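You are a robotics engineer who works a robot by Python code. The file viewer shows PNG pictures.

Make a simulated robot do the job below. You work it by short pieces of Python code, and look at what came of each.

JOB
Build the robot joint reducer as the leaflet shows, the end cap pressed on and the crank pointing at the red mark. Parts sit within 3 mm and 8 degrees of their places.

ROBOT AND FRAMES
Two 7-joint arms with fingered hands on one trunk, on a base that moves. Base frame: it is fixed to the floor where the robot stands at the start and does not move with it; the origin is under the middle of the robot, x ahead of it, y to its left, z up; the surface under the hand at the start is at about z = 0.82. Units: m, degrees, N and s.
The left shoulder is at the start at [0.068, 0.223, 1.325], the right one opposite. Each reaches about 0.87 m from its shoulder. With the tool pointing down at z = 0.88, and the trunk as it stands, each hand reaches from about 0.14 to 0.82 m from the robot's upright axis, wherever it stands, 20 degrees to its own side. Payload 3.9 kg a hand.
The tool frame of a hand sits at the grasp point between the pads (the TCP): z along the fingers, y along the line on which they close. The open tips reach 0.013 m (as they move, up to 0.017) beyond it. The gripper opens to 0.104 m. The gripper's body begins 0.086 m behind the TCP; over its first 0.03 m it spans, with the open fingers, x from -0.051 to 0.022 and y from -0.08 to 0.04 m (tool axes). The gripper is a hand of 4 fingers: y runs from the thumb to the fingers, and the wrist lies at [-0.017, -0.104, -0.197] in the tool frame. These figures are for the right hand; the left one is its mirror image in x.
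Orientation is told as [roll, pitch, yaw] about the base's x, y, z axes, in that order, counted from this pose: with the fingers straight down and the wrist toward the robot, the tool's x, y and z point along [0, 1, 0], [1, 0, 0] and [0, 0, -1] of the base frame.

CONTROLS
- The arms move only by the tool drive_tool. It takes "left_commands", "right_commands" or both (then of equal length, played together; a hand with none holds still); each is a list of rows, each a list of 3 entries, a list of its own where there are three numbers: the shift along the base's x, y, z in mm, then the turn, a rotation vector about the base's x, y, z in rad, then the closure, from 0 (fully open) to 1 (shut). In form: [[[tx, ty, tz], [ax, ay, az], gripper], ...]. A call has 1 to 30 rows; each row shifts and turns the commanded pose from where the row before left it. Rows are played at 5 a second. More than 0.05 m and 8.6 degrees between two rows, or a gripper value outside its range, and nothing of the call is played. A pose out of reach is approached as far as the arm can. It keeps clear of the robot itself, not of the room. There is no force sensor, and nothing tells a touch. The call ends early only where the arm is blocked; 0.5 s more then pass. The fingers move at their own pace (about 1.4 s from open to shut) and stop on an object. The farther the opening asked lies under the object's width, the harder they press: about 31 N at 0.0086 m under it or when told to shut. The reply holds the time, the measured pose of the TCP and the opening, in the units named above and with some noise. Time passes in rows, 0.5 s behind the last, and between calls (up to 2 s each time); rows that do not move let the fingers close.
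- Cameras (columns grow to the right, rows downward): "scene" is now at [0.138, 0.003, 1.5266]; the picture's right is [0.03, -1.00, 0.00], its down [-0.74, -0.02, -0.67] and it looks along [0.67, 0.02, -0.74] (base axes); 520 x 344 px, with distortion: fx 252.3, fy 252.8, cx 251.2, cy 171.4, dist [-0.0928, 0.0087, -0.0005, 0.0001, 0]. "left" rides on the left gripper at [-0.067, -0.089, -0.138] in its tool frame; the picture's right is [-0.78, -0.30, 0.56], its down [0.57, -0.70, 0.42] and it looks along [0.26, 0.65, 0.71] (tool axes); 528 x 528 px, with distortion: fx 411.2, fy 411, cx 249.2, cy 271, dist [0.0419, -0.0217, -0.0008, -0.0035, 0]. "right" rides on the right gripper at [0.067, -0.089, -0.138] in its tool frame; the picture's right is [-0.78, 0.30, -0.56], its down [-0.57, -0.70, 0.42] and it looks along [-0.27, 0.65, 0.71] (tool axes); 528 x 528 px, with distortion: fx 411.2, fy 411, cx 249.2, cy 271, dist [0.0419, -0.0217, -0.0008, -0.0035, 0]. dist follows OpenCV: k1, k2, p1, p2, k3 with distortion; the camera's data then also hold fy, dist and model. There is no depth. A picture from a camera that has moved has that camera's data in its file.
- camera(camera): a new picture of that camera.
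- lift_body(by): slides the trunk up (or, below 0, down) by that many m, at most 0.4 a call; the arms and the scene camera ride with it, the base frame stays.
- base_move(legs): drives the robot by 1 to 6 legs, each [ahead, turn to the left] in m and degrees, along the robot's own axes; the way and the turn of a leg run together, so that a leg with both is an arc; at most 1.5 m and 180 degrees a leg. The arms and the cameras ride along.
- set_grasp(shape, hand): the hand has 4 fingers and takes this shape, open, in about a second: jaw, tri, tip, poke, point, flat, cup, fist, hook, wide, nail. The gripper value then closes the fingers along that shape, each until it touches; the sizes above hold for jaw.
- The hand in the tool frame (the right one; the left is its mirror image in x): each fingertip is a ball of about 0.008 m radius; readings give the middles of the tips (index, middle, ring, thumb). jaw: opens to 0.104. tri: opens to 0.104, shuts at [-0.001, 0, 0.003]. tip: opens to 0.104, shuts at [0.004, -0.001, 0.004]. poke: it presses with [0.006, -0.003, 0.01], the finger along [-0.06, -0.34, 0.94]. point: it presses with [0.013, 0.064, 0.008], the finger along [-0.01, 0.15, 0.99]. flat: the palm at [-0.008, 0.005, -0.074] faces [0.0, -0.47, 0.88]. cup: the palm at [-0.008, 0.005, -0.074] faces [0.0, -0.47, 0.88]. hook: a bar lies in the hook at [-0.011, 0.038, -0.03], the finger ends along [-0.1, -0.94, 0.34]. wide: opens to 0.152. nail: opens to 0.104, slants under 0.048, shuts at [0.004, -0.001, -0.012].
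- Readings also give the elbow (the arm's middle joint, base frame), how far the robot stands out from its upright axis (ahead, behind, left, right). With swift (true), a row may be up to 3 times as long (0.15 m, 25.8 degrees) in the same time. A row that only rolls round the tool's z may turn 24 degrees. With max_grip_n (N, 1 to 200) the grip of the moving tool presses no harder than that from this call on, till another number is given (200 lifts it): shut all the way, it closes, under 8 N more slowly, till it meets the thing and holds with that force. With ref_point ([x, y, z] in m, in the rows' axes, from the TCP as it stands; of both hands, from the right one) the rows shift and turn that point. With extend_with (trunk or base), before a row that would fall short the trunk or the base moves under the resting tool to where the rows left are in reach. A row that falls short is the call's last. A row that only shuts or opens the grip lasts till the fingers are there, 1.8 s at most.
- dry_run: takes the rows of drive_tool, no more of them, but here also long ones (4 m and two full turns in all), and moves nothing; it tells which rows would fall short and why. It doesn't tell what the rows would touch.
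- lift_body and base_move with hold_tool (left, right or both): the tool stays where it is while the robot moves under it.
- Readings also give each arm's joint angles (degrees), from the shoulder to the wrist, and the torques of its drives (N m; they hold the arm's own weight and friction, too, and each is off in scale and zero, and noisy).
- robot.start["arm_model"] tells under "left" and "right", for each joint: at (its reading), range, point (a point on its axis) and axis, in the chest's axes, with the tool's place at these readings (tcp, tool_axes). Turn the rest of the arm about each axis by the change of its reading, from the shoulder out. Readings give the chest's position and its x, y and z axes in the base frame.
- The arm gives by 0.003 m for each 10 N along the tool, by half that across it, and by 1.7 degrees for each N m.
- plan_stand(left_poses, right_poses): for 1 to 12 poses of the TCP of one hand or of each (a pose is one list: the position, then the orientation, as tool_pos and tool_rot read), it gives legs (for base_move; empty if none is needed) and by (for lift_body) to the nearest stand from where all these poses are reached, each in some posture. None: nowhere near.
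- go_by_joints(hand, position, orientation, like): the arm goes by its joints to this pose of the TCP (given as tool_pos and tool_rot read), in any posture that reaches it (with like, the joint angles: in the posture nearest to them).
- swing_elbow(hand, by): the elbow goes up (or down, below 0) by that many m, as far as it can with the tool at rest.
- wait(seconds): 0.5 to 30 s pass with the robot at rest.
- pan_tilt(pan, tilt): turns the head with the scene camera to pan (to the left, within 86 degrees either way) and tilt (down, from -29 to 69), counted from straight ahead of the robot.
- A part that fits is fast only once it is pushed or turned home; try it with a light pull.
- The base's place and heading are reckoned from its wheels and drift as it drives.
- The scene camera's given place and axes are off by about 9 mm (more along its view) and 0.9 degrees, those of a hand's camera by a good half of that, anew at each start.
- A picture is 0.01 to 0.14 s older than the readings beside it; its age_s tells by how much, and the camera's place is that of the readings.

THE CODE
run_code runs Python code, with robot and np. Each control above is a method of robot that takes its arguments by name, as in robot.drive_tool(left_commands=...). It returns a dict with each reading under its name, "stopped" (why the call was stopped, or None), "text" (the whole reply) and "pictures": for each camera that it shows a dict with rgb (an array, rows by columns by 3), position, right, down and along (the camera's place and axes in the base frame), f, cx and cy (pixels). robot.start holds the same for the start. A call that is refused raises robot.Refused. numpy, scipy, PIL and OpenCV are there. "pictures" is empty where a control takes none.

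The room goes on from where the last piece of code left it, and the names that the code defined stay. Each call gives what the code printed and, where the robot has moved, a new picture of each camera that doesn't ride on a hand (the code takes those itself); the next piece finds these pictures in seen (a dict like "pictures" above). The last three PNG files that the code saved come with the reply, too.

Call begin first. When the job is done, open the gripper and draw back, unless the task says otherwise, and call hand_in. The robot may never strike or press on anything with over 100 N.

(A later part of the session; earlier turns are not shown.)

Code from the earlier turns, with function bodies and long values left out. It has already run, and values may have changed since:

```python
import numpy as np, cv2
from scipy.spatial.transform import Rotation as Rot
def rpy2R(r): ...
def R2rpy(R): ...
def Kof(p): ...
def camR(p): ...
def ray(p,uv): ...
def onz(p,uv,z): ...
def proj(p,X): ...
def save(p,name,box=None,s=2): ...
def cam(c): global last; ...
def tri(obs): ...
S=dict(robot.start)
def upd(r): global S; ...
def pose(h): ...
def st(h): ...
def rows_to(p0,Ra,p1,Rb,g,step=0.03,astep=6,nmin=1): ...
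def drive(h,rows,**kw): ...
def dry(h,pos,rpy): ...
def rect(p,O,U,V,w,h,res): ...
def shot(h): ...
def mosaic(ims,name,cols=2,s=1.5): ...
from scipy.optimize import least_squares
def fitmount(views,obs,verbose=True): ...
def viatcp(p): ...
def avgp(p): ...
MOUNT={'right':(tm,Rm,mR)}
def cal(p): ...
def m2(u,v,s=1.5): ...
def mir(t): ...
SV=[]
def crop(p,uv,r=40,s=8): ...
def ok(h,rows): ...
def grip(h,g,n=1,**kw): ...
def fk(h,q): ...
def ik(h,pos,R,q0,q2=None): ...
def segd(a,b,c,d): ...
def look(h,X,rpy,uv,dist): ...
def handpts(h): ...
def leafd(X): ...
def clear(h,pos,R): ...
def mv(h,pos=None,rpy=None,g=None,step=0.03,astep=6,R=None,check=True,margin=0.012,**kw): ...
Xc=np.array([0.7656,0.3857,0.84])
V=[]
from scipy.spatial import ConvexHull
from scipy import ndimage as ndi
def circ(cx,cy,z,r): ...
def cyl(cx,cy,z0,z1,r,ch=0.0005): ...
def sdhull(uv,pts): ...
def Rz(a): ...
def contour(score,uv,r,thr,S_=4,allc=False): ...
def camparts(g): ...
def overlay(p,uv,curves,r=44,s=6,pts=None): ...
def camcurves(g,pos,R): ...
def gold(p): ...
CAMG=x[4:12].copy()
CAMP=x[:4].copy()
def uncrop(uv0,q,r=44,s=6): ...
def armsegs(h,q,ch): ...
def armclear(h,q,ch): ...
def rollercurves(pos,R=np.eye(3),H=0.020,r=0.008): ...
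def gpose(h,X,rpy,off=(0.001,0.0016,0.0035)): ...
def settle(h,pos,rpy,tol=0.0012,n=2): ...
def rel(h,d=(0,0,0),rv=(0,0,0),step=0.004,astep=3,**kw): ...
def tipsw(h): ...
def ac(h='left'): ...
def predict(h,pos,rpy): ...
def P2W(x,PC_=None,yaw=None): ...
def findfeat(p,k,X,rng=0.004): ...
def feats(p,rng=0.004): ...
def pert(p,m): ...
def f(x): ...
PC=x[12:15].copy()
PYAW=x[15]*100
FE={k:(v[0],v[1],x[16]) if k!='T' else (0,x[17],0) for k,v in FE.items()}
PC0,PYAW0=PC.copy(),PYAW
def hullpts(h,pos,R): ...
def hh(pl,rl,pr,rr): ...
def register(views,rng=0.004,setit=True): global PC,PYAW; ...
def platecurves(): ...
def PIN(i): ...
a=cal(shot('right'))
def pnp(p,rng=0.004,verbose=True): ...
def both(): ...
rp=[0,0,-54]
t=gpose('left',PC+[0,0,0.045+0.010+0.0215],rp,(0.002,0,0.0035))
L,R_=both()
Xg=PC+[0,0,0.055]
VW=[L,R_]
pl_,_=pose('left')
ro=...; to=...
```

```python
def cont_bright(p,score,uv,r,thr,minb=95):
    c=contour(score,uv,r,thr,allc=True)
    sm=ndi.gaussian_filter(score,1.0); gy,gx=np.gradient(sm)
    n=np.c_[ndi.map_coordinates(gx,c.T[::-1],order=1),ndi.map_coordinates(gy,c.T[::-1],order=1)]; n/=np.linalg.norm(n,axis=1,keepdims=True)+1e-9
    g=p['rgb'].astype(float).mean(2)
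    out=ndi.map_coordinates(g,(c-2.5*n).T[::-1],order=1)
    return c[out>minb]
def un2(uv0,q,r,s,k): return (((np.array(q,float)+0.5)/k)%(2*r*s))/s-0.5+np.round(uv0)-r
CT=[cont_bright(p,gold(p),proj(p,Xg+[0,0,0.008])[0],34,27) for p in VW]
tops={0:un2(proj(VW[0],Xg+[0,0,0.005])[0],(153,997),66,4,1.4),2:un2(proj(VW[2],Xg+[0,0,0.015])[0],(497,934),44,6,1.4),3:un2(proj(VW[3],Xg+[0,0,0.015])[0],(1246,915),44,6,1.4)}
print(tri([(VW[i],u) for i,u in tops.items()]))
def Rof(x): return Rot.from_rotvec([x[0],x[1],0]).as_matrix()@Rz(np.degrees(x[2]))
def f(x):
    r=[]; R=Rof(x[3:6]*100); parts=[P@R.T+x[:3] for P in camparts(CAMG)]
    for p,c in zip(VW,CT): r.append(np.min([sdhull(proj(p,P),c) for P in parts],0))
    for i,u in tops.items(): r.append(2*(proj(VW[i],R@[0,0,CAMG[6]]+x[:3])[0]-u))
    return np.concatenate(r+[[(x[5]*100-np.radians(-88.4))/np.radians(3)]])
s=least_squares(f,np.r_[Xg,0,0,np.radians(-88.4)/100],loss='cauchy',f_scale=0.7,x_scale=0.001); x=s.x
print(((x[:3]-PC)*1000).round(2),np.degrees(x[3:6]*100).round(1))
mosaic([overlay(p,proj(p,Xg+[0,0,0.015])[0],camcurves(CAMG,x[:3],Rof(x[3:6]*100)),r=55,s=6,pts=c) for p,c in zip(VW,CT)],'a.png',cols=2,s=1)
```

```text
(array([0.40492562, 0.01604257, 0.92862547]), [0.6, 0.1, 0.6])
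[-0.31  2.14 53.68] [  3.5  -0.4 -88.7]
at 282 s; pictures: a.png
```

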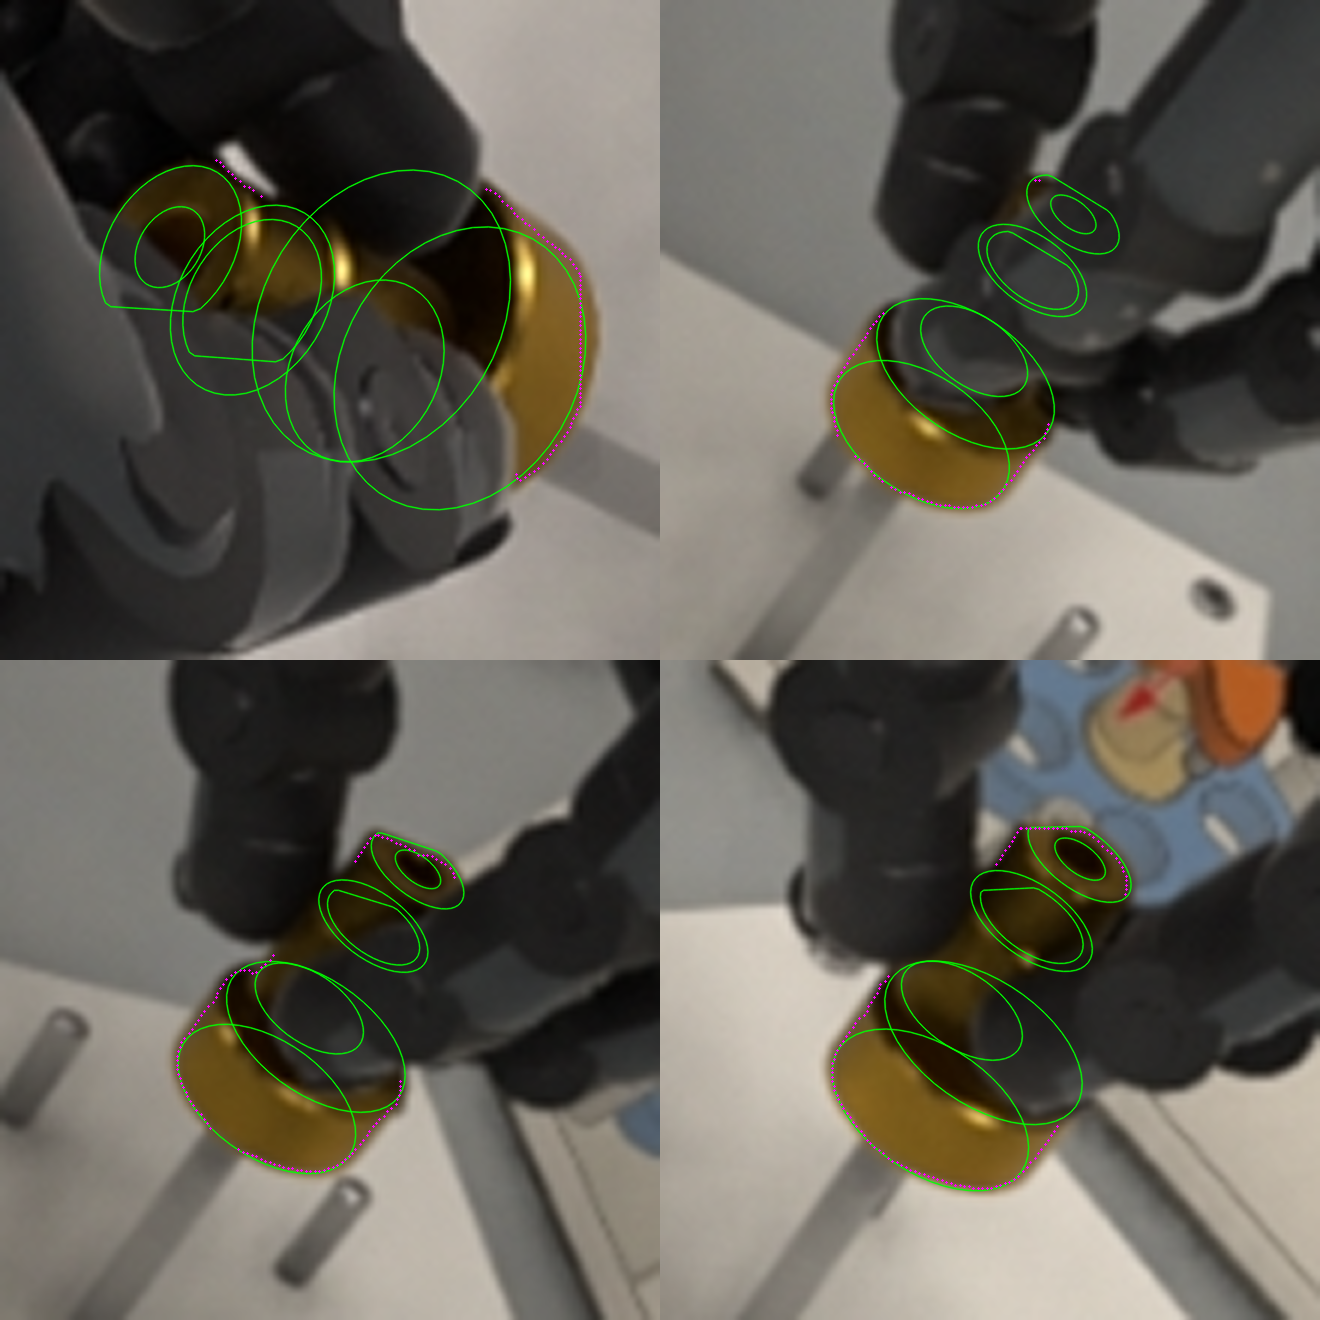

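```python
def snap(p,c,n,rng=3.0,sign=0):
    g=ndi.gaussian_filter(p['rgb'].astype(float),(0.5,0.5,0)); t=np.arange(-rng-0.5,rng+0.51,0.25)
    Q=c[:,None]+n[:,None]*t[None,:,None]
    I=np.stack([ndi.map_coordinates(g[...,k],[Q[...,1],Q[...,0]],order=3,mode='nearest') for k in range(3)],-1)
    D=I[:,4:]-I[:,:-4]; d=np.linalg.norm(D,axis=2) if sign==0 else sign*D.mean(2); tt=t[2:-2]
    k=d.argmax(1); good=(k>0)&(k<len(tt)-1); k=np.clip(k,1,len(tt)-2); i=np.arange(len(c))
    a,b,cc=d[i,k-1],d[i,k],d[i,k+1]; off=np.clip(0.5*(a-cc)/(a-2*b+cc-1e-9),-1,1)*0.25
    return c+n*(tt[k]+off)[:,None],b*good
def cont_bright(p,score,uv,r,thr,minb=95,sign=0):
    c=contour(score,uv,r,thr,allc=True)
    sm=ndi.gaussian_filter(score,1.5); gy,gx=np.gradient(sm)
    n=-np.c_[ndi.map_coordinates(gx,c.T[::-1],order=1),ndi.map_coordinates(gy,c.T[::-1],order=1)]; n/=np.linalg.norm(n,axis=1,keepdims=True)+1e-9
    g=p['rgb'].astype(float).mean(2)
    k=ndi.map_coordinates(g,(c+3*n).T[::-1],order=1)>minb
    c2,w=snap(p,c[k],n[k],2.5,sign)
    return c2[w>8]
CT=[cont_bright(p,gold(p),proj(p,Xg+[0,0,0.008])[0],34,22,sign=1) for p in VW]
def f(x):
    r=[]; R=Rof(x[3:6]*100); parts=[P@R.T+x[:3] for P in camparts(CAMG)]
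    for p,c in zip(VW,CT): r.append(np.min([sdhull(proj(p,P),c) for P in parts],0)-x[6]*1000)
    for i,u in tops.items(): r.append(2*(proj(VW[i],R@[0,0,CAMG[6]]+x[:3])[0]-u))
    return np.concatenate(r+[[(x[5]*100-np.radians(-88.4))/np.radians(3)]])
s=least_squares(f,np.r_[x,0][:7],loss='cauchy',f_scale=0.7,x_scale=0.001); x=s.x
print(((x[:3]-PC)*1000).round(2),np.degrees(x[3:6]*100).round(1),x[6]*1000)
mosaic([overlay(p,proj(p,Xg+[0,0,0.015])[0],camcurves(CAMG,x[:3],Rof(x[3:6]*100)),r=55,s=6,pts=c) for p,c in zip(VW,CT)],'a.png',cols=2,s=1)
```

```text
[-0.65  1.7  53.68] [  2.8   0.  -90.4] 0.2934516713816634
at 282 s; pictures: a.png
```

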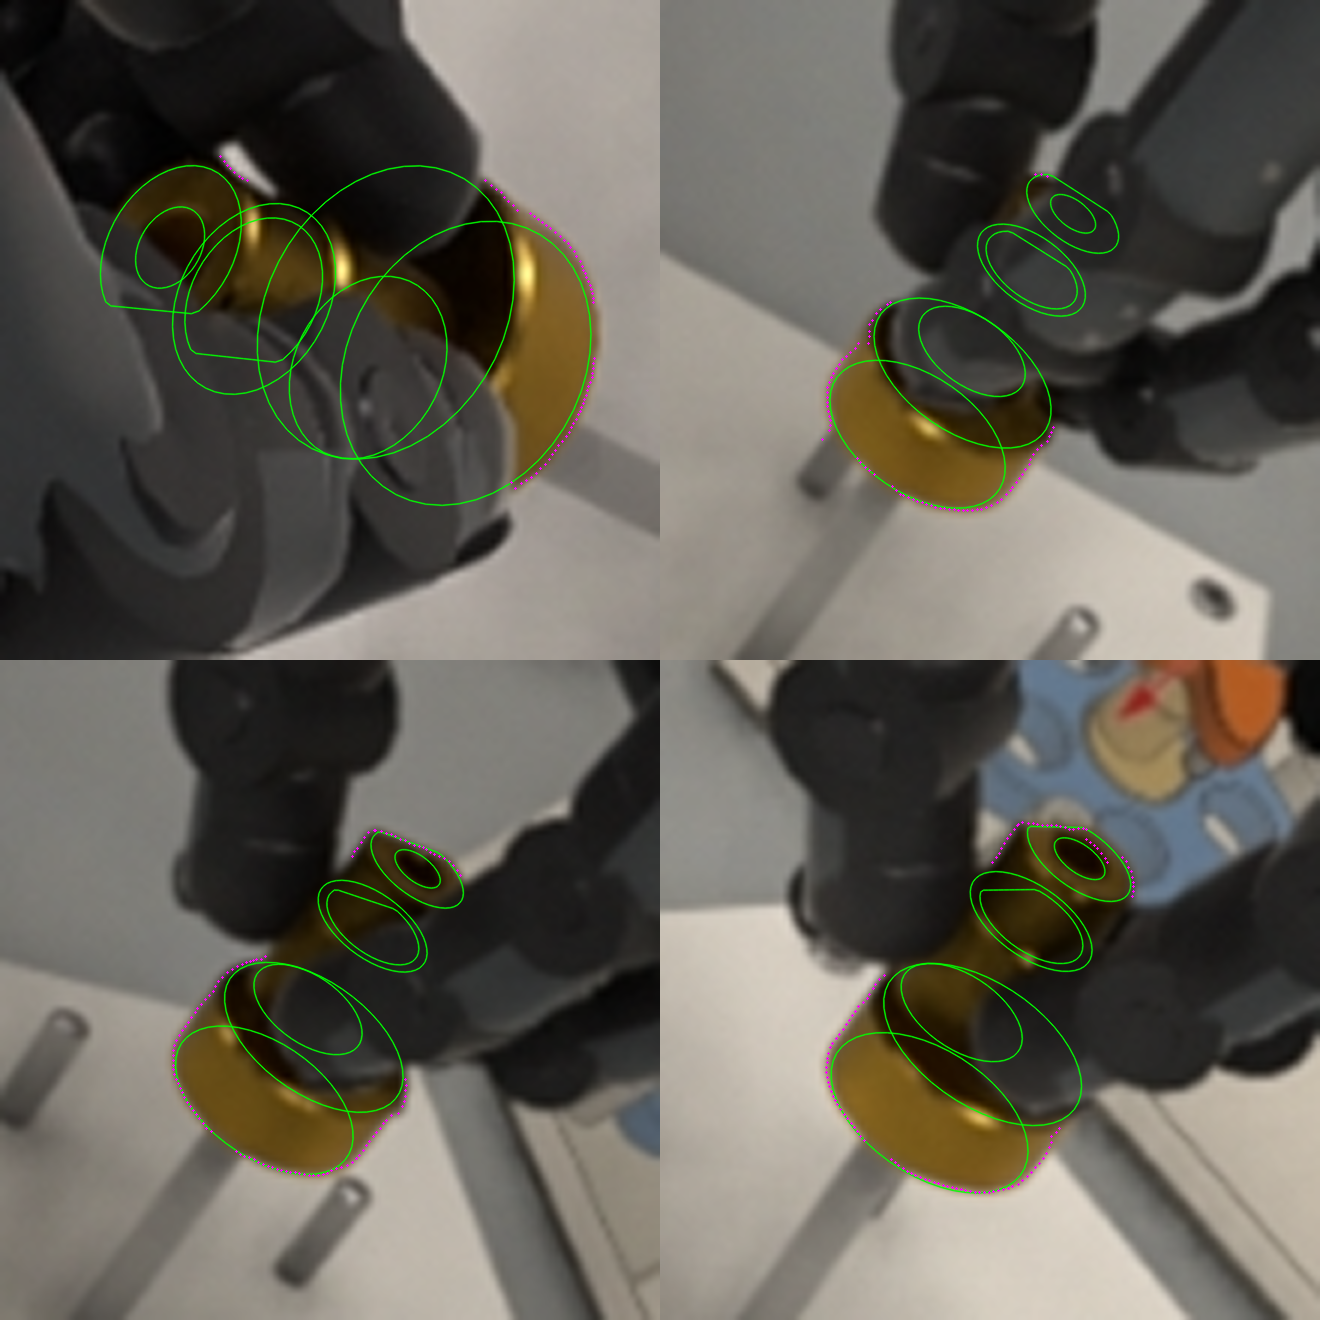

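```python
def corr(h,X,Xt,rv=(0,0,0),step=0.003):
    p,_=pose(h); D=Rot.from_rotvec(np.radians(rv)).as_matrix()
    d=(np.array(Xt)+D@(p-X))-p
    return rel(h,d,rv,step=step,astep=2)
def incam(p,X,R): Rc=camR(p); return Rc.T@(X-p['position']),Rc.T@R
def fromcam(p,XR_): Rc=camR(p); return p['position']+Rc@XR_[0],Rc@XR_[1]
def showpose(X,R,ref=None):
    z=R[:,2]; print('pos',((X-(PC if ref is None else ref))*1000).round(2),'tilt about x,y',np.degrees([-z[1],z[0]]).round(1),'head',np.degrees(np.arctan2(R[1,0],R[0,0])).round(1))
HC=incam(VW[0],x[:3],Rof(x[3:6]*100))
corr('left',x[:3],PC+[0,0,0.0475],(-2.8,0,1.0))
L,R_=both(); X,Rr=fromcam(L,HC); showpose(X,Rr); st('left')
mosaic([overlay(p,proj(p,X+[0,0,0.005])[0],camcurves(CAMG,X,Rr)+platecurves()[:2],r=55,s=6) for p in (L,R_)],'a.png',cols=2,s=1)
```

```text
left ['SFL', 'SNR', 'T'] shift at pin px [-1.4 -1.7] res 0.13
right ['SFR', 'SNR', 'T'] shift at pin px [1.5 1.4] res 0.07
pos [ 0.85  0.15 48.38] tilt about x,y [0.3 0.2] head -89.2
left [0.4045 0.0137 0.9114] [-1.7, -2.5, -52.5] w 0.0042 q [2.1, 29.6, -49.0, 123.6, 19.6, -61.4, 4.7] t 283.8
at 284 s; pictures: scene, a.png
```

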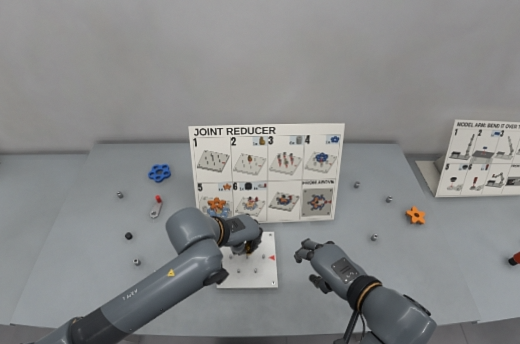

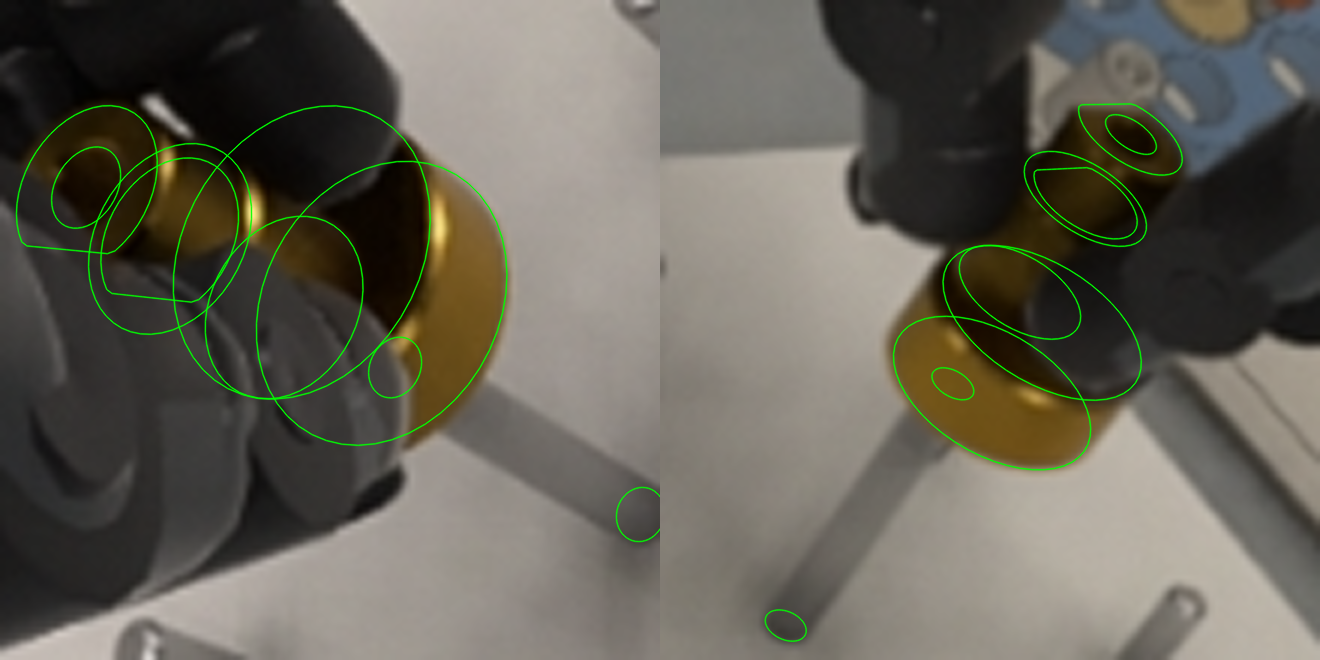

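```python
rel('left',(-0.0007,0,-0.001)); L,R_=both(); X,Rr=fromcam(L,HC); showpose(X,Rr)
rel('left',(0,0,-0.007),step=0.001); L,R_=both(); X,Rr=fromcam(L,HC); showpose(X,Rr); st('left'); print(S['left_fingertips'])
mosaic([overlay(p,proj(p,X+[0,0,0.005])[0],camcurves(CAMG,X,Rr)+platecurves()[:2],r=55,s=6) for p in (L,R_)],'a.png',cols=2,s=1)
```

```text
left ['SFL', 'SNR', 'T'] shift at pin px [ 0.9 -0.7] res 0.15
right ['SFR', 'SNR', 'T'] shift at pin px [1.3 1.4] res 0.09
pos [ 0.5   0.16 47.37] tilt about x,y [0.3 0.1] head -89.2
left ['SFL', 'SNR', 'T'] shift at pin px [ 2.2 -0.5] res 0.12
right ['SFR', 'SNR', 'T'] shift at pin px [1.3 1.4] res 0.08
pos [ 1.25 -0.6  44.69] tilt about x,y [ 0.1 -0.2] head -89.2
left [0.4031 0.014  0.9073] [-1.6, -2.8, -52.4] w 0.0047 q [2.0, 29.5, -49.1, 122.9, 19.4, -60.4, 4.5] t 287.1
[[-0.0071, 0.0081, 0.0044], [0.011, 0.0124, 0.0028], [0.0305, -0.0055, -0.0641], [0.0009, -0.0122, 0.0036]]
at 287 s; pictures: scene, a.png
```

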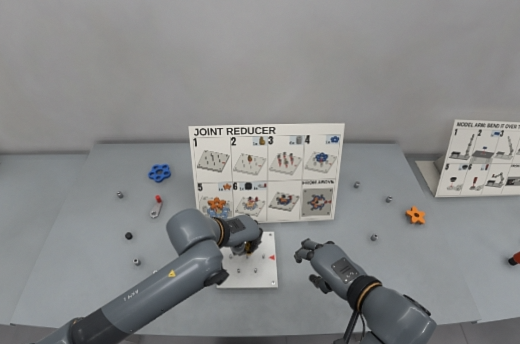

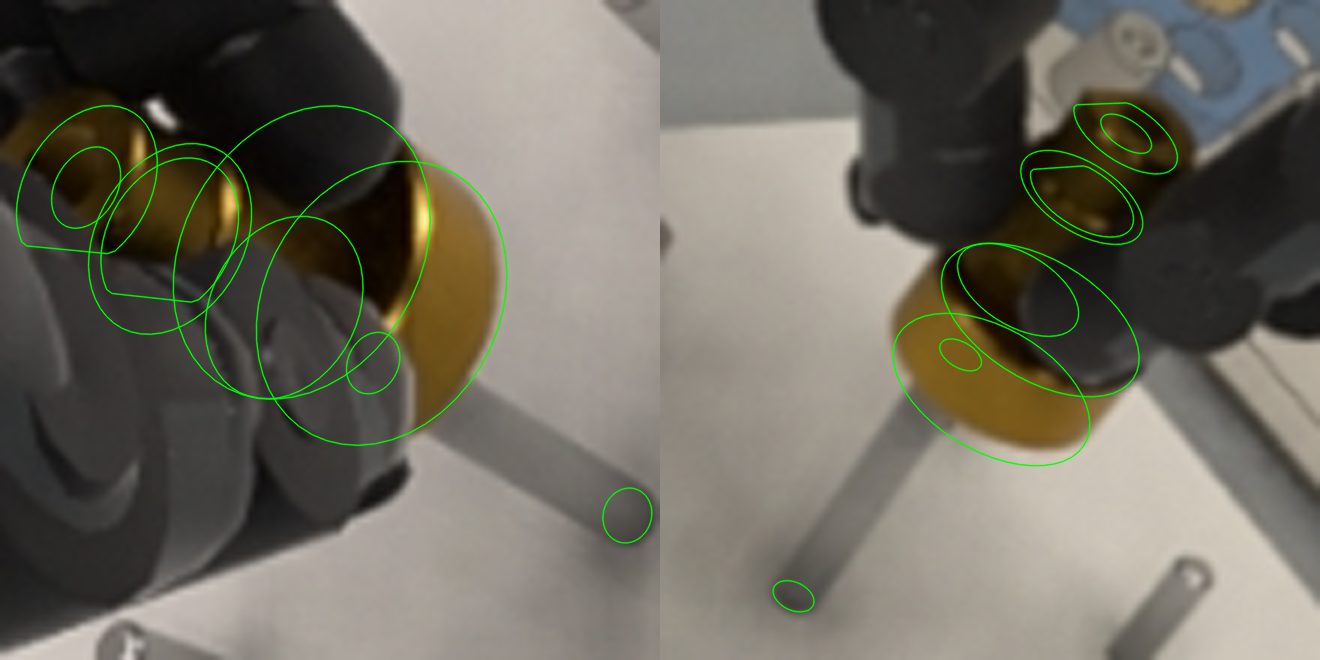

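```python
rel('left',(0,0,0.007),step=0.002); L,R_=both(); X,Rr=fromcam(L,HC); showpose(X,Rr); st('left')
def blue(p):
    a=p['rgb'].astype(float); return (a[...,2]-a[...,0])/(a[...,0]+a[...,2]+10)*100
Xd=np.array([0.7048,0.327,0.832])
mosaic([rect(p,Xd+[0.055,0.055,0],[0,-1,0],[-1,0,0],0.11,0.11,0.0002) for p in (V[2],)]+[rect(p,Xd+[0.006,0.001,0.001]+[0.055,0.055,0],[0,-1,0],[-1,0,0],0.11,0.11,0.0002) for p in (SV[2],SV[0])],'a.png',cols=3,s=1)
mosaic([overlay(p,proj(p,X+[0,0,0.005])[0],camcurves(CAMG,X,Rr)+platecurves()[:2],r=55,s=6) for p in (L,R_)],'b.png',cols=2,s=1)
```

```text
left ['SFL', 'SNR', 'T'] shift at pin px [1.2 0. ] res 0.18
right ['SFR', 'SNR', 'T'] shift at pin px [1.4 1.4] res 0.09
pos [ 1.21  0.06 47.08] tilt about x,y [0.3 0.2] head -89.2
left [0.4039 0.0146 0.9083] [-1.8, -2.5, -52.5] w 0.0047 q [2.2, 29.5, -49.0, 123.3, 19.6, -61.2, 4.7] t 288.7
at 289 s; pictures: scene, a.png, b.png
```

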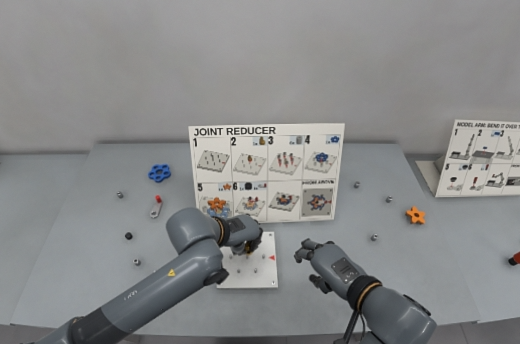

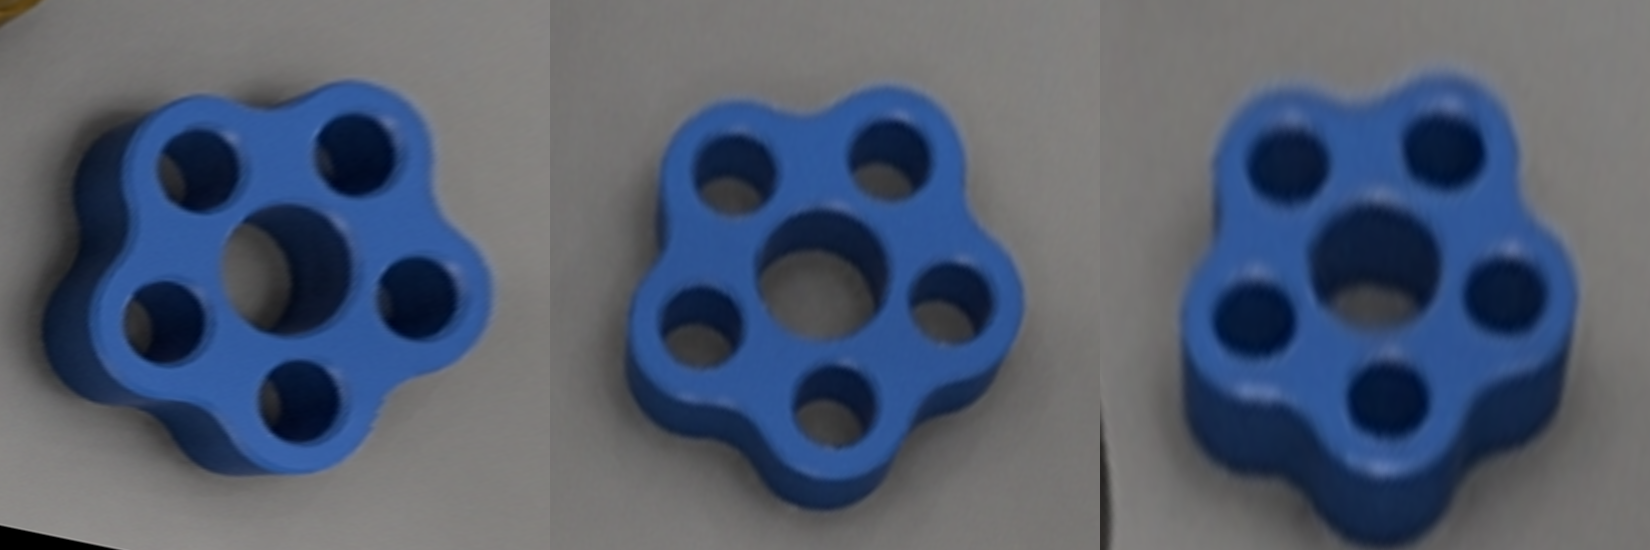

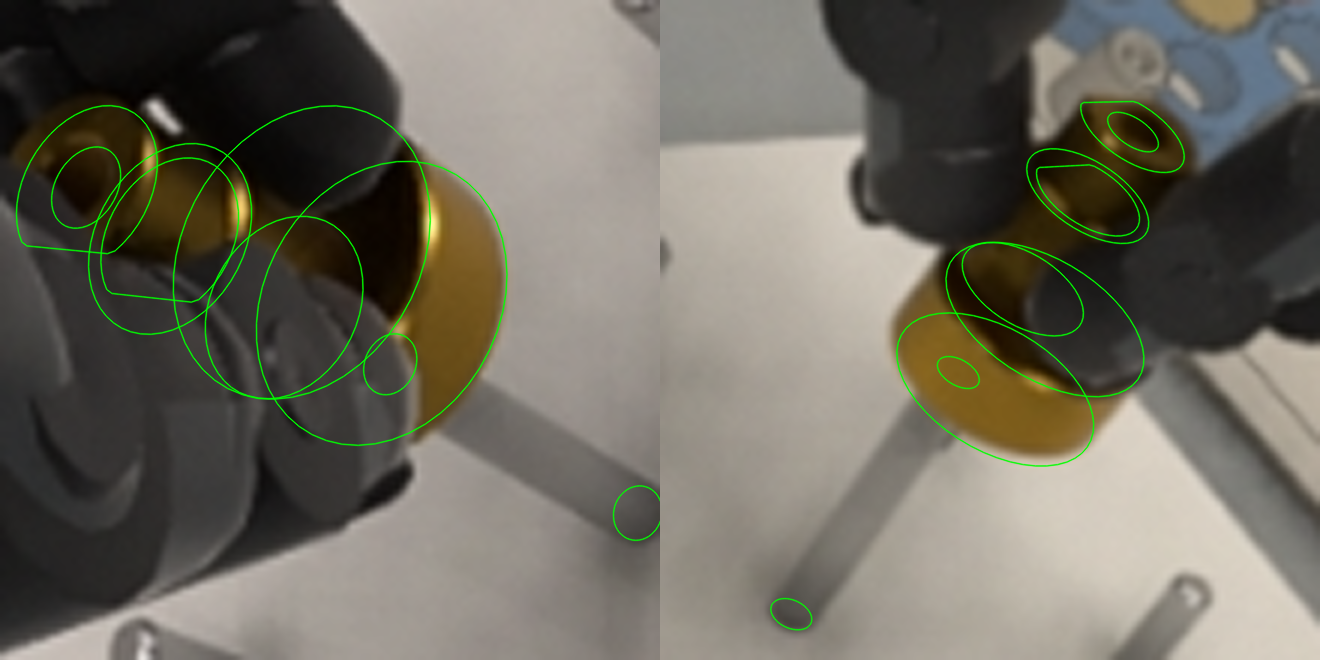

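```python
def viewdir(p,X): d=X-p['position']; return np.degrees(np.arctan2(d[1],d[0])).round(),np.degrees(np.arcsin(-d[2]/np.linalg.norm(d))).round(),np.linalg.norm(d).round(3)
def lookinfo(h,X,ro,uv,d):
    to=look(h,X,ro,uv,d); R=rpy2R(ro); c=to+R@MOUNT[h][0]; P=handpts(h); zmin=((to+P[:,:3]@R.T)[:,2]-P[:,3]).min()
    o='left' if h=='right' else 'right'; po,_=pose(o)
    k=hh(po,S[o+'_tool_rot'],to,ro) if h=='right' else hh(to,ro,po,S[o+'_tool_rot'])
    print(ro,uv,to.round(3),'view',viewdir({'position':c},X),'zmin %.3f'%zmin,'hh',k,np.round(clear(h,to,R),3)); return to,k,zmin
Xg=PC+[0,0,0.047]
for ro,uv,d in (([0,-25,85],(170,150),0.30),([0,-30,85],(150,170),0.30),([15,-25,85],(150,150),0.30),([0,-30,10],(120,180),0.28),([0,-25,0],(110,180),0.27)):
    to,k,z=lookinfo('right',Xg,ro,uv,d); dry('right',to,ro)
```

```text
[0, -25, 85] (170, 150) [ 0.472 -0.149  0.88 ] view (np.float64(88.0), np.float64(16.0), np.float64(0.311)) zmin 0.845 hh 0.041 [0.363 0.05 ]
every row is in reach
right fingertips at the last pose, as now bent (base frame): [[0.465, -0.124, 0.886], [0.485, -0.126, 0.886], [0.5, -0.18, 0.926], [0.471, -0.17, 0.866]]
[0, -30, 85] (150, 170) [ 0.475 -0.144  0.885] view (np.float64(88.0), np.float64(14.0), np.float64(0.31)) zmin 0.847 hh 0.043 [0.36  0.046]
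every row is in reach
right fingertips at the last pose, as now bent (base frame): [[0.469, -0.12, 0.893], [0.488, -0.121, 0.893], [0.503, -0.179, 0.928], [0.474, -0.163, 0.869]]
[15, -25, 85] (150, 150) [ 0.498 -0.138  0.864] view (np.float64(100.0), np.float64(15.0), np.float64(0.31)) zmin 0.830 hh 0.057 [0.285 0.003]
every row is in reach
right fingertips at the last pose, as now bent (base frame): [[0.491, -0.113, 0.873], [0.51, -0.113, 0.868], [0.54, -0.165, 0.901], [0.496, -0.158, 0.851]]
[0, -30, 10] (120, 180) [ 0.295 -0.098  0.895] view (np.float64(15.0), np.float64(17.0), np.float64(0.29)) zmin 0.858 hh 0.06 [0.538 0.198]
every row is in reach
right fingertips at the last pose, as now bent (base frame): [[0.316, -0.084, 0.903], [0.319, -0.104, 0.903], [0.268, -0.132, 0.938], [0.275, -0.1, 0.88]]
[0, -25, 0] (110, 180) [ 0.289 -0.08   0.906] view (np.float64(7.0), np.float64(23.0), np.float64(0.28)) zmin 0.871 hh 0.049 [0.547 0.204]
every row is in reach
right fingertips at the last pose, as now bent (base frame): [[0.313, -0.07, 0.912], [0.313, -0.09, 0.912], [0.261, -0.109, 0.951], [0.268, -0.079, 0.892]]
at 289 s; pictures: scene
```

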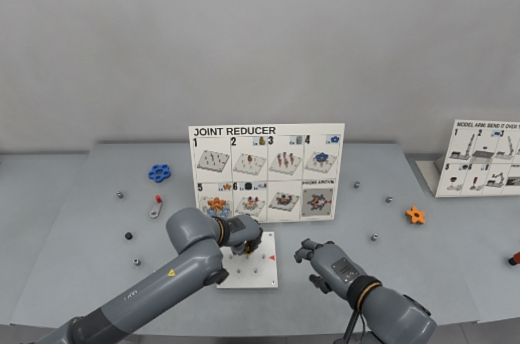

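```python
OBS_A=(look('right',Xg,[0,-25,5],(110,180),0.275),[0,-25,5]); OBS_B=(look('right',Xg,[0,-27,85],(150,170),0.30),[0,-27,85])
VW=[L,R_]
mv('right',*OBS_A); VW.append(pnp(cal(shot('right')))); st('right'); print(S['right_elbow'])
mv('right',[0.38,-0.16,0.93],[0,-25,50]); mv('right',*OBS_B); VW.append(pnp(cal(shot('right')))); st('right'); print(S['right_elbow'])
mosaic(VW[2:]+[overlay(p,proj(p,X+[0,0,0.008])[0],camcurves(CAMG,X,Rr)+platecurves()[:2],r=44,s=6) for p in VW[2:]],'a.png',cols=2,s=1.4)
```

```text
right ['SFL', 'SFR', 'SNR', 'T'] shift at pin px [2.5 1.7] res 0.2
right [ 0.2934 -0.0901  0.9069] [-0.1, -24.9, 5.4] w 0.0305 q [-41.9, 40.8, -48.0, 123.9, -80.0, -41.1, 94.2] t 291.5
[-0.0986, -0.3682, 1.1499]
pose error mm [-3.9  2.9  1.3]
right ['SFR', 'T'] shift at pin px [-1.4  2.5] res 0.08
right [ 0.4731 -0.1422  0.8933] [-0.2, -27.0, 85.1] w 0.0305 q [8.7, 45.1, -29.4, 75.9, -61.4, 64.4, 76.1] t 295.8
[0.1503, -0.4001, 1.1162]
at 296 s; pictures: scene, a.png
```

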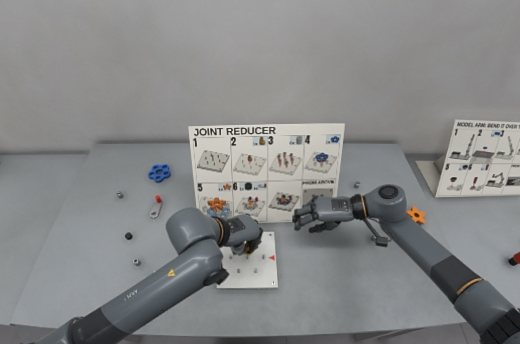

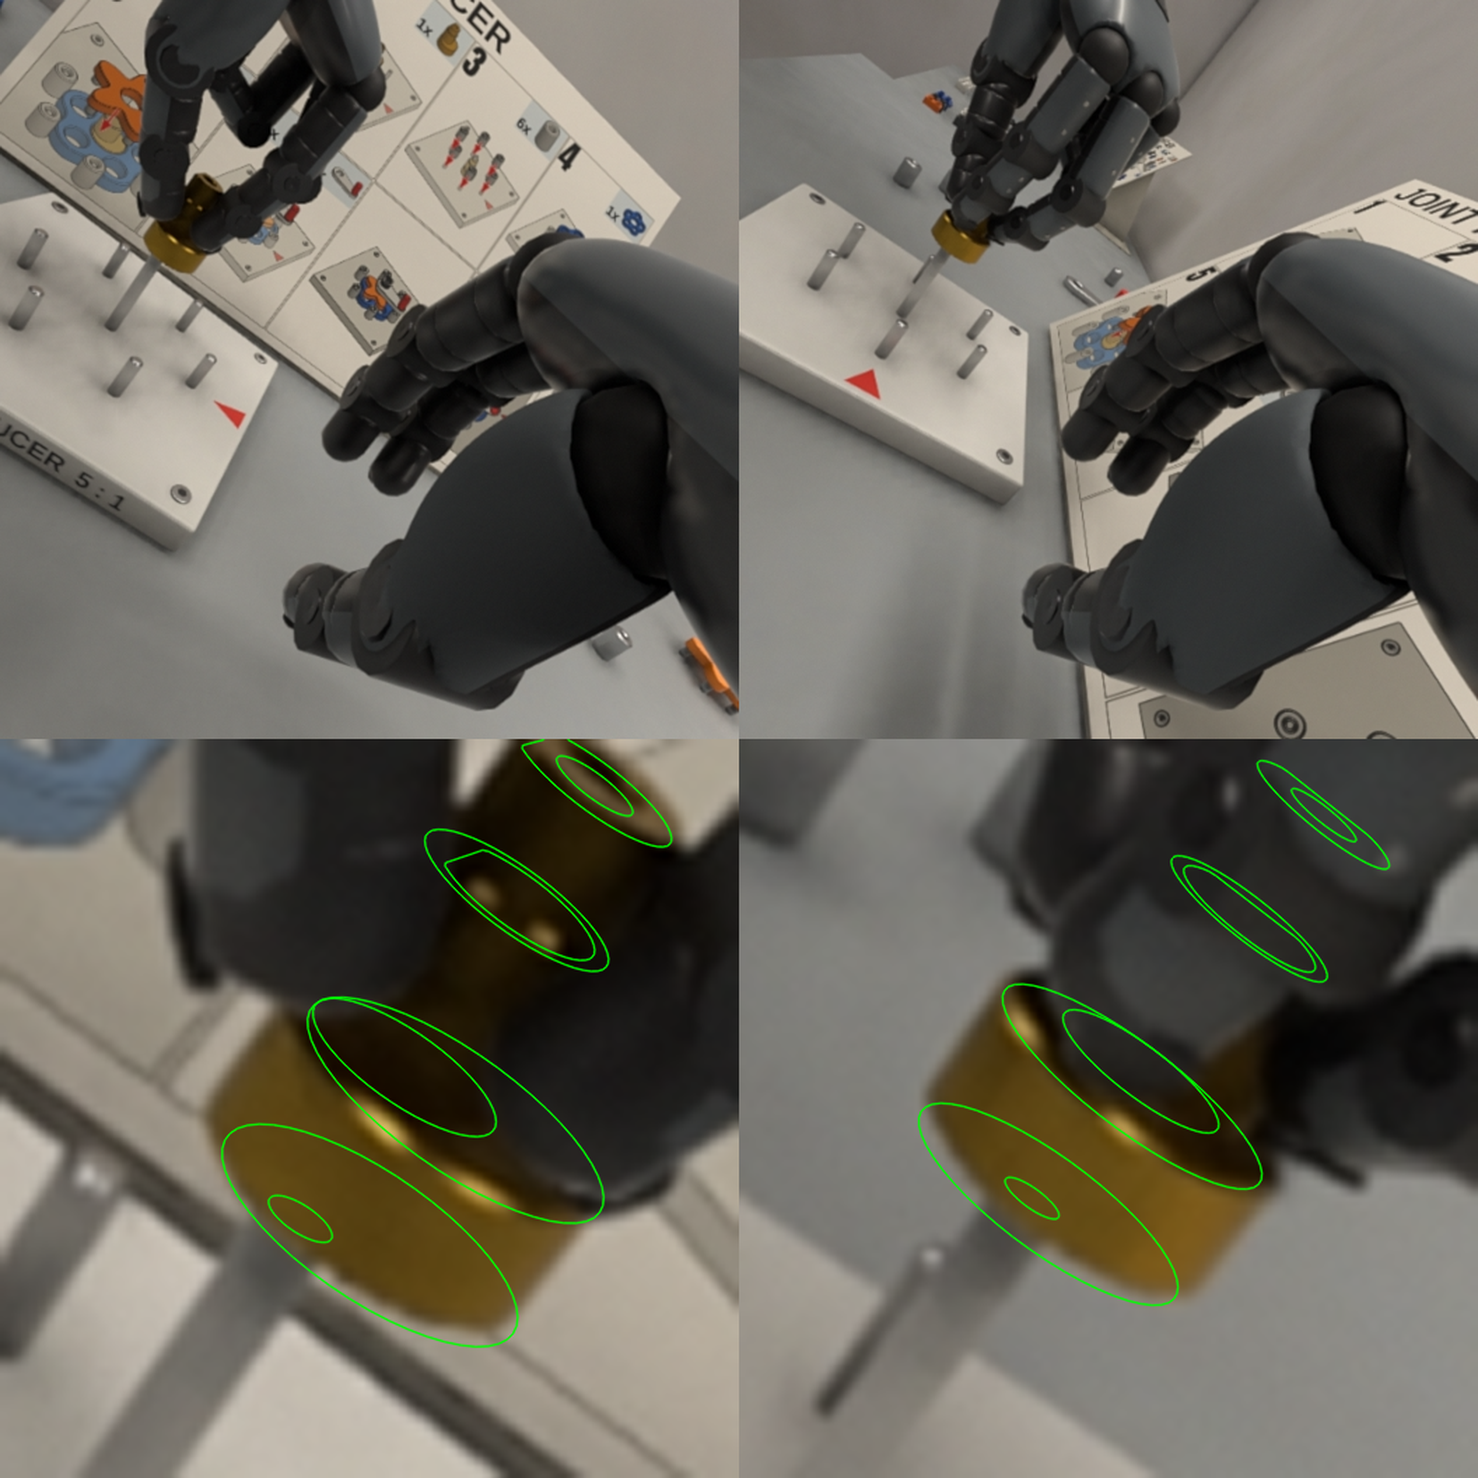

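```python
RPIN=0.0027
def sideedges(p,base,z0,z1,r,n=10,rng=1.8,sign=1,axis=np.array([0,0,1.])):
    zs=np.linspace(z0,z1,n); Xa=base+zs[:,None]*axis; d=base-p['position']; lat=np.cross(d,axis); lat/=np.linalg.norm(lat)
    out=[]
    ca=proj(p,Xa); t=ca[-1]-ca[0]; t/=np.linalg.norm(t)
    for sg in(-1,1):
        c=proj(p,Xa+sg*r*lat); nn=np.array([-t[1],t[0]]); nn=nn*np.sign((c-ca)[0]@nn)
        c2,w=snap(p,c,np.tile(nn,(n,1)),rng,sign); out.append((c2,w,(c2-c)@nn,nn))
    return Xa,out
def pinobs(p,which):
    ob=[]
    for i,(z0,z1) in which.items():
        base=PC if i=='C' else P2W(PIN(i))
        uv=proj(p,base)[0]
        if not(15<uv[0]<513 and 15<uv[1]<513): continue
        Xa,(A,B)=sideedges(p,base,z0,z1,RPIN)
        k=(A[1]>10)&(B[1]>10)&(np.abs(A[2]+B[2])<1.3)
        if k.sum()>=4:
            off=(B[2]-A[2])[k]/2; m=np.median(off)
            if np.median(np.abs(off-m))<0.25:
                Xm=Xa[k].mean(0); ob.append((i,Xm,proj(p,Xm)[0]+B[3]*m,B[3],m,np.median((A[2]+B[2])[k])*np.linalg.norm(Xm-p['position'])/411*1000+2000*RPIN))
    return ob
def pnp2(p,which,verbose=True):
    q=pnp(p,verbose=False); o=feats(q); ob=pinobs(q,which)
    X=P2W([FE[k] for k in o]) if o else None; uv=np.array(list(o.values()))
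    def f(m):
        c=pert(p,m); r=[(proj(c,X)-uv).ravel()/0.5] if o else []
        return np.concatenate(r+[[(proj(c,b[1])[0]-b[2])@b[3]/0.25 for b in ob],m[:3]/0.001,m[3:]/0.003])
    s=least_squares(f,np.zeros(6),x_scale=0.001,loss='soft_l1',f_scale=1.5); q2=pert(p,s.x)
    if verbose: print(p['name'],list(o),[(b[0],round(b[4],2),round(b[5],1)) for b in ob],'after',np.round([(proj(q2,b[1])[0]-b[2])@b[3] for b in ob],2))
    return q2
WH={i:(0.006,0.015) for i in range(6)}; WH['C']=(0.008,0.030)
VW2=[pnp2(p,WH) for p in VW]
```

```text
left ['SFL', 'SNR', 'T'] [(0, np.float64(0.09), np.float64(5.9)), (2, np.float64(-0.02), np.float64(5.9)), (3, np.float64(0.05), np.float64(6.1)), (4, np.float64(0.18), np.float64(5.9)), (5, np.float64(0.18), np.float64(5.9)), ('C', np.float64(0.1), np.float64(5.9))] after [-0.01  0.05  0.01 -0.03 -0.04  0.  ]
right ['SFR', 'SNR', 'T'] [(0, np.float64(0.05), np.float64(5.9)), (1, np.float64(0.13), np.float64(5.8)), (3, np.float64(0.43), np.float64(5.9)), (5, np.float64(0.14), np.float64(6.0)), ('C', np.float64(0.21), np.float64(5.9))] after [ 0.05  0.03 -0.12  0.01 -0.  ]
right ['SFL', 'SFR', 'SNR', 'T'] [(0, np.float64(-0.13), np.float64(5.9)), (1, np.float64(-0.19), np.float64(5.8)), (2, np.float64(-0.25), np.float64(5.8)), (3, np.float64(-0.15), np.float64(6.0)), (5, np.float64(-0.05), np.float64(6.0)), ('C', np.float64(-0.13), np.float64(5.8))] after [ 0.03  0.07  0.1  -0.03 -0.05  0.  ]
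right ['SFL', 'SFR', 'T'] [(0, np.float64(-0.07), np.float64(5.9)), (1, np.float64(-0.03), np.float64(5.8)), (2, np.float64(-0.1), np.float64(5.7)), (4, np.float64(-0.12), np.float64(5.9)), (5, np.float64(-0.11), np.float64(6.0))] after [ 0.03 -0.02  0.01 -0.01  0.02]
at 296 s; pictures: none, as the robot has not moved
```

```python
RPIN=0.00295
def camedges(p,X,R,g=None):
    g=CAMG if g is None else g
    parts=[proj(p,P@R.T+X) for P in camparts(g)]; C=[];N=[]
    for k,uv in enumerate(parts):
        H=ConvexHull(uv); v=uv[H.vertices]
        for a,b in zip(v,np.roll(v,-1,0)):
            l=np.linalg.norm(b-a); n=max(1,int(l/1.2)); t=(b-a)/l
            for j in range(n): C.append(a+(b-a)*(j+.5)/n); N.append([t[1],-t[0]])
    C=np.array(C);N=np.array(N)
    k=np.min([sdhull(uv,C) for uv in parts],0)>-0.2; C,N=C[k],N[k]
    sc=gold(p); gr=p['rgb'].astype(float).mean(2)
    at=lambda im,q: ndi.map_coordinates(im,q.T[::-1],order=1)
    k=(at(sc,C-3*N)>28)&(at(gr,C+3.5*N)>90)&(at(sc,C+3.5*N)<16)&(at(gr,C+3.5*N)-at(gr,C-3*N)>20)
    c,w=snap(p,C[k],N[k],2.5,1); return c[w>6]
def fitcam(views,X,R,head0=None,hs=3,free=False,it=3):
    h0=np.arctan2(R[1,0],R[0,0]) if head0 is None else np.radians(head0)
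    x=np.r_[X,-R[1,2]/100,R[0,2]/100,h0/100,CAMG[[1,2,5,6,7]]]
    def G(x):
        g=CAMG.copy()
        if free: g[[1,2,5,6,7]]=x[6:]
        return g
    for _ in range(it):
        CT=[camedges(p,x[:3],Rof(x[3:6]*100),G(x)) for p in views]
        def f(x):
            R=Rof(x[3:6]*100); parts=[P@R.T+x[:3] for P in camparts(G(x))]
            return np.concatenate([np.min([sdhull(proj(p,P),c) for P in parts],0) for p,c in zip(views,CT) if len(c)]+[[(x[5]*100-h0)/np.radians(hs)],(x[6:]-CAMG[[1,2,5,6,7]])*1000])
        s=least_squares(f,x,loss='soft_l1',f_scale=0.3,x_scale=0.001); x=s.x
    X,R=x[:3],Rof(x[3:6]*100); showpose(X,R); print([len(c) for c in CT],np.median(np.abs(s.fun)).round(2),(G(x)*1000).round(2))
    return X,R,CT,G(x)
X1,R1,CT,g=fitcam(VW2,X+[0,0,0.001],Rr,free=True)
mosaic([overlay(p,proj(p,X1+[0,0,0.015])[0],camcurves(g,X1,R1),r=55,s=6,pts=c) for p,c in zip(VW2,CT)],'a.png',cols=2,s=1)
```

```text
pos [ 2.01  1.42 48.01] tilt about x,y [1.6 1. ] head -97.3
[42, 73, 72, 59] 0.16 [ 4.65 12.79 11.79  7.75 27.32  7.   37.07  4.09]
at 296 s; pictures: a.png
```

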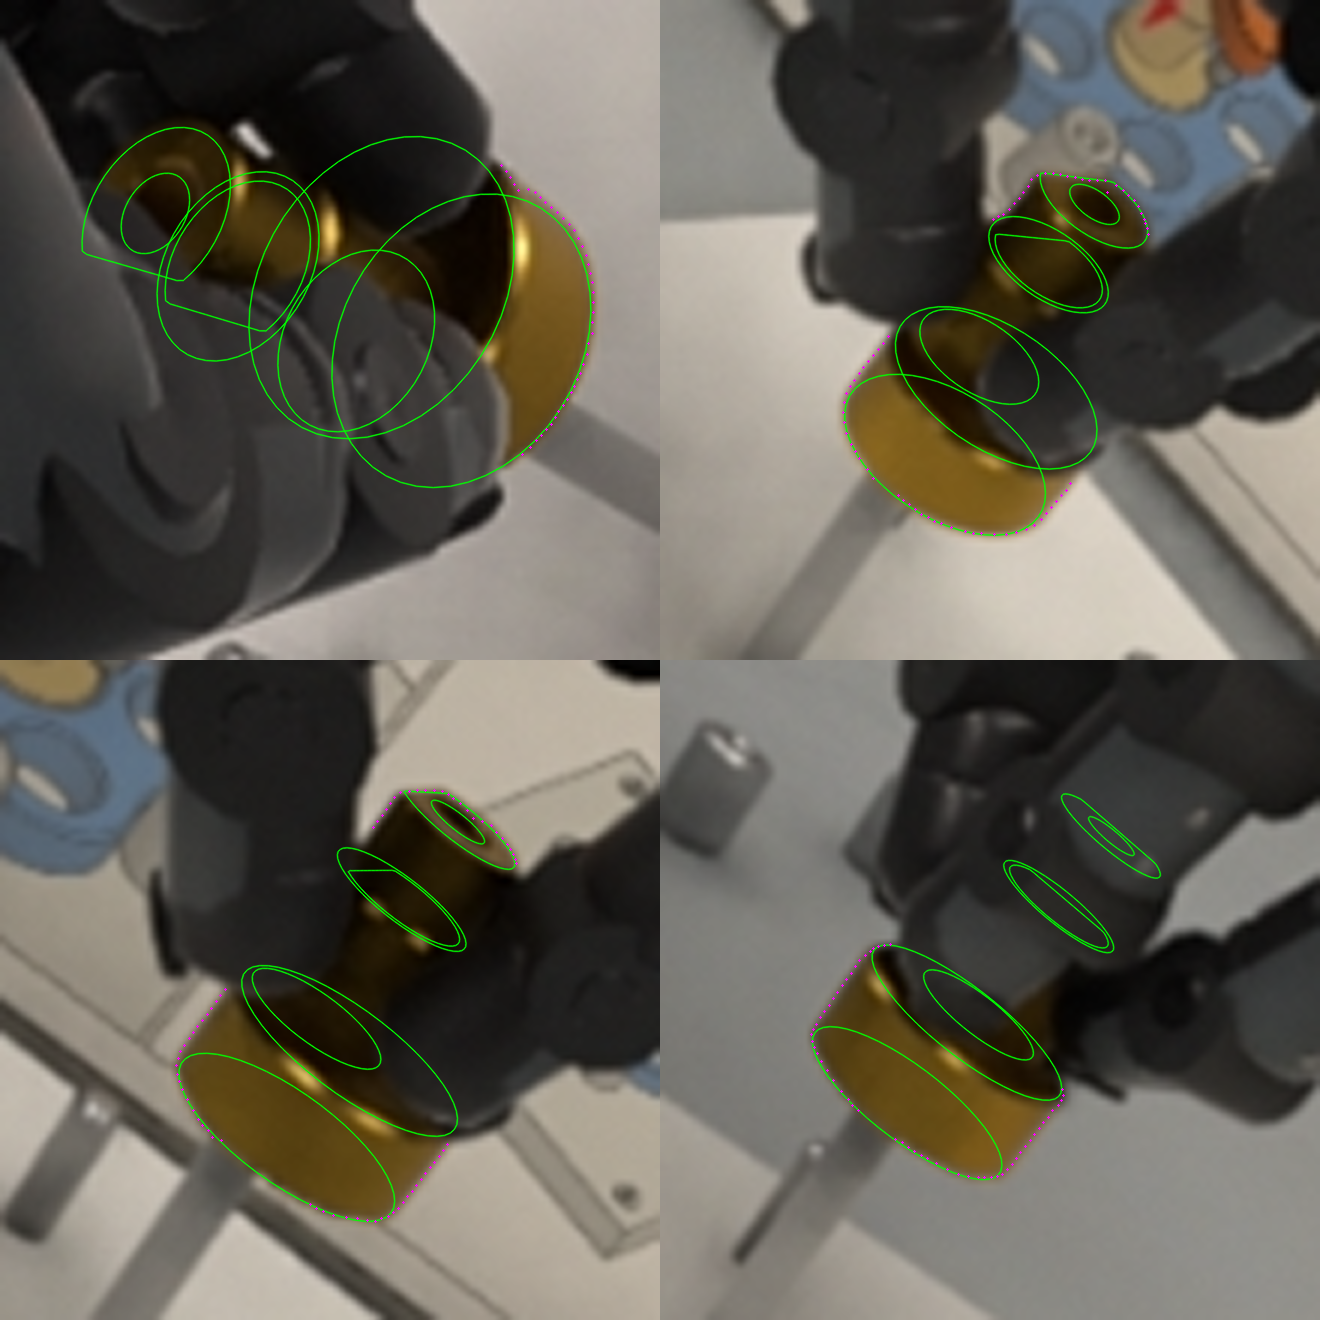

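```python
def camedges(p,X,R,g=None,minb=90):
    g=CAMG if g is None else g
    parts=[proj(p,P@R.T+X) for P in camparts(g)]; C=[];N=[]
    for k,uv in enumerate(parts):
        H=ConvexHull(uv); v=uv[H.vertices]
        for a,b in zip(v,np.roll(v,-1,0)):
            l=np.linalg.norm(b-a); n=max(1,int(l/1.2)); t=(b-a)/l
            for j in range(n): C.append(a+(b-a)*(j+.5)/n); N.append([t[1],-t[0]])
    C=np.array(C);N=np.array(N)
    k=np.min([sdhull(uv,C) for uv in parts],0)>-0.2; C,N=C[k],N[k]
    sc=gold(p); gr=p['rgb'].astype(float).mean(2)
    at=lambda im,q: ndi.map_coordinates(im,q.T[::-1],order=1)
    k=(at(sc,C-3*N)>24)&(at(gr,C+3.5*N)>minb)&(at(sc,C+3.5*N)<16)&(at(gr,C+3.5*N)-at(gr,C-3*N)>12)
    c,w=snap(p,C[k],N[k],2.5,1); return c[w>5]
V3=V[:3]; x=np.r_[CAMP,CAMG,np.zeros(6)]
for _ in range(3):
    CT=[camedges(p,x[:3],Rz(x[3]*1000),x[4:12],55) for p in V3]
    def f(x):
        r=[]
        for i,(p,c) in enumerate(zip(V3,CT)):
            parts=[P@Rz(x[3]*1000).T+x[:3] for P in camparts(x[4:12])]
            r.append(np.min([sdhull(proj(p,P)+x[12+2*i:14+2*i]*1000,c) for P in parts],0))
        return np.concatenate(r+[x[12:]*1000*2])
    s=least_squares(f,x,loss='soft_l1',f_scale=0.3,x_scale=0.001); x=s.x
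print((x*1000).round(2),np.median(np.abs(s.fun)))
CAMG=x[4:12].copy()
mosaic([overlay(p,proj(p,Xc)[0],camcurves(CAMG,x[:3],Rz(x[3]*1000)),pts=c) for p,c in zip(V3,CT)],'a.png',cols=3,s=1)
for hd,hs in((-89,0.5),(-89,3),(-95,10)):
    X1,R1,CT,g=fitcam(VW2,X1,R1,head0=hd,hs=hs)
```

```text
[765.22 385.17 821.12 -34.43   4.41  12.82  11.73   7.88  27.92   6.88  37.12   5.27   0.16   0.03   0.02   0.13  -0.52  -0.04] 0.0893132694558787
pos [ 1.33  1.27 48.1 ] tilt about x,y [2.2 1.3] head -89.1
[43, 75, 74, 59] 0.18 [ 4.41 12.82 11.73  7.88 27.92  6.88 37.12  5.27]
pos [ 1.73  1.27 48.1 ] tilt about x,y [2.4 0.9] head -93.7
[43, 75, 71, 57] 0.16 [ 4.41 12.82 11.73  7.88 27.92  6.88 37.12  5.27]
pos [ 1.76  1.27 48.1 ] tilt about x,y [2.4 0.8] head -94.1
[43, 76, 71, 57] 0.15 [ 4.41 12.82 11.73  7.88 27.92  6.88 37.12  5.27]
at 296 s; pictures: a.png
```

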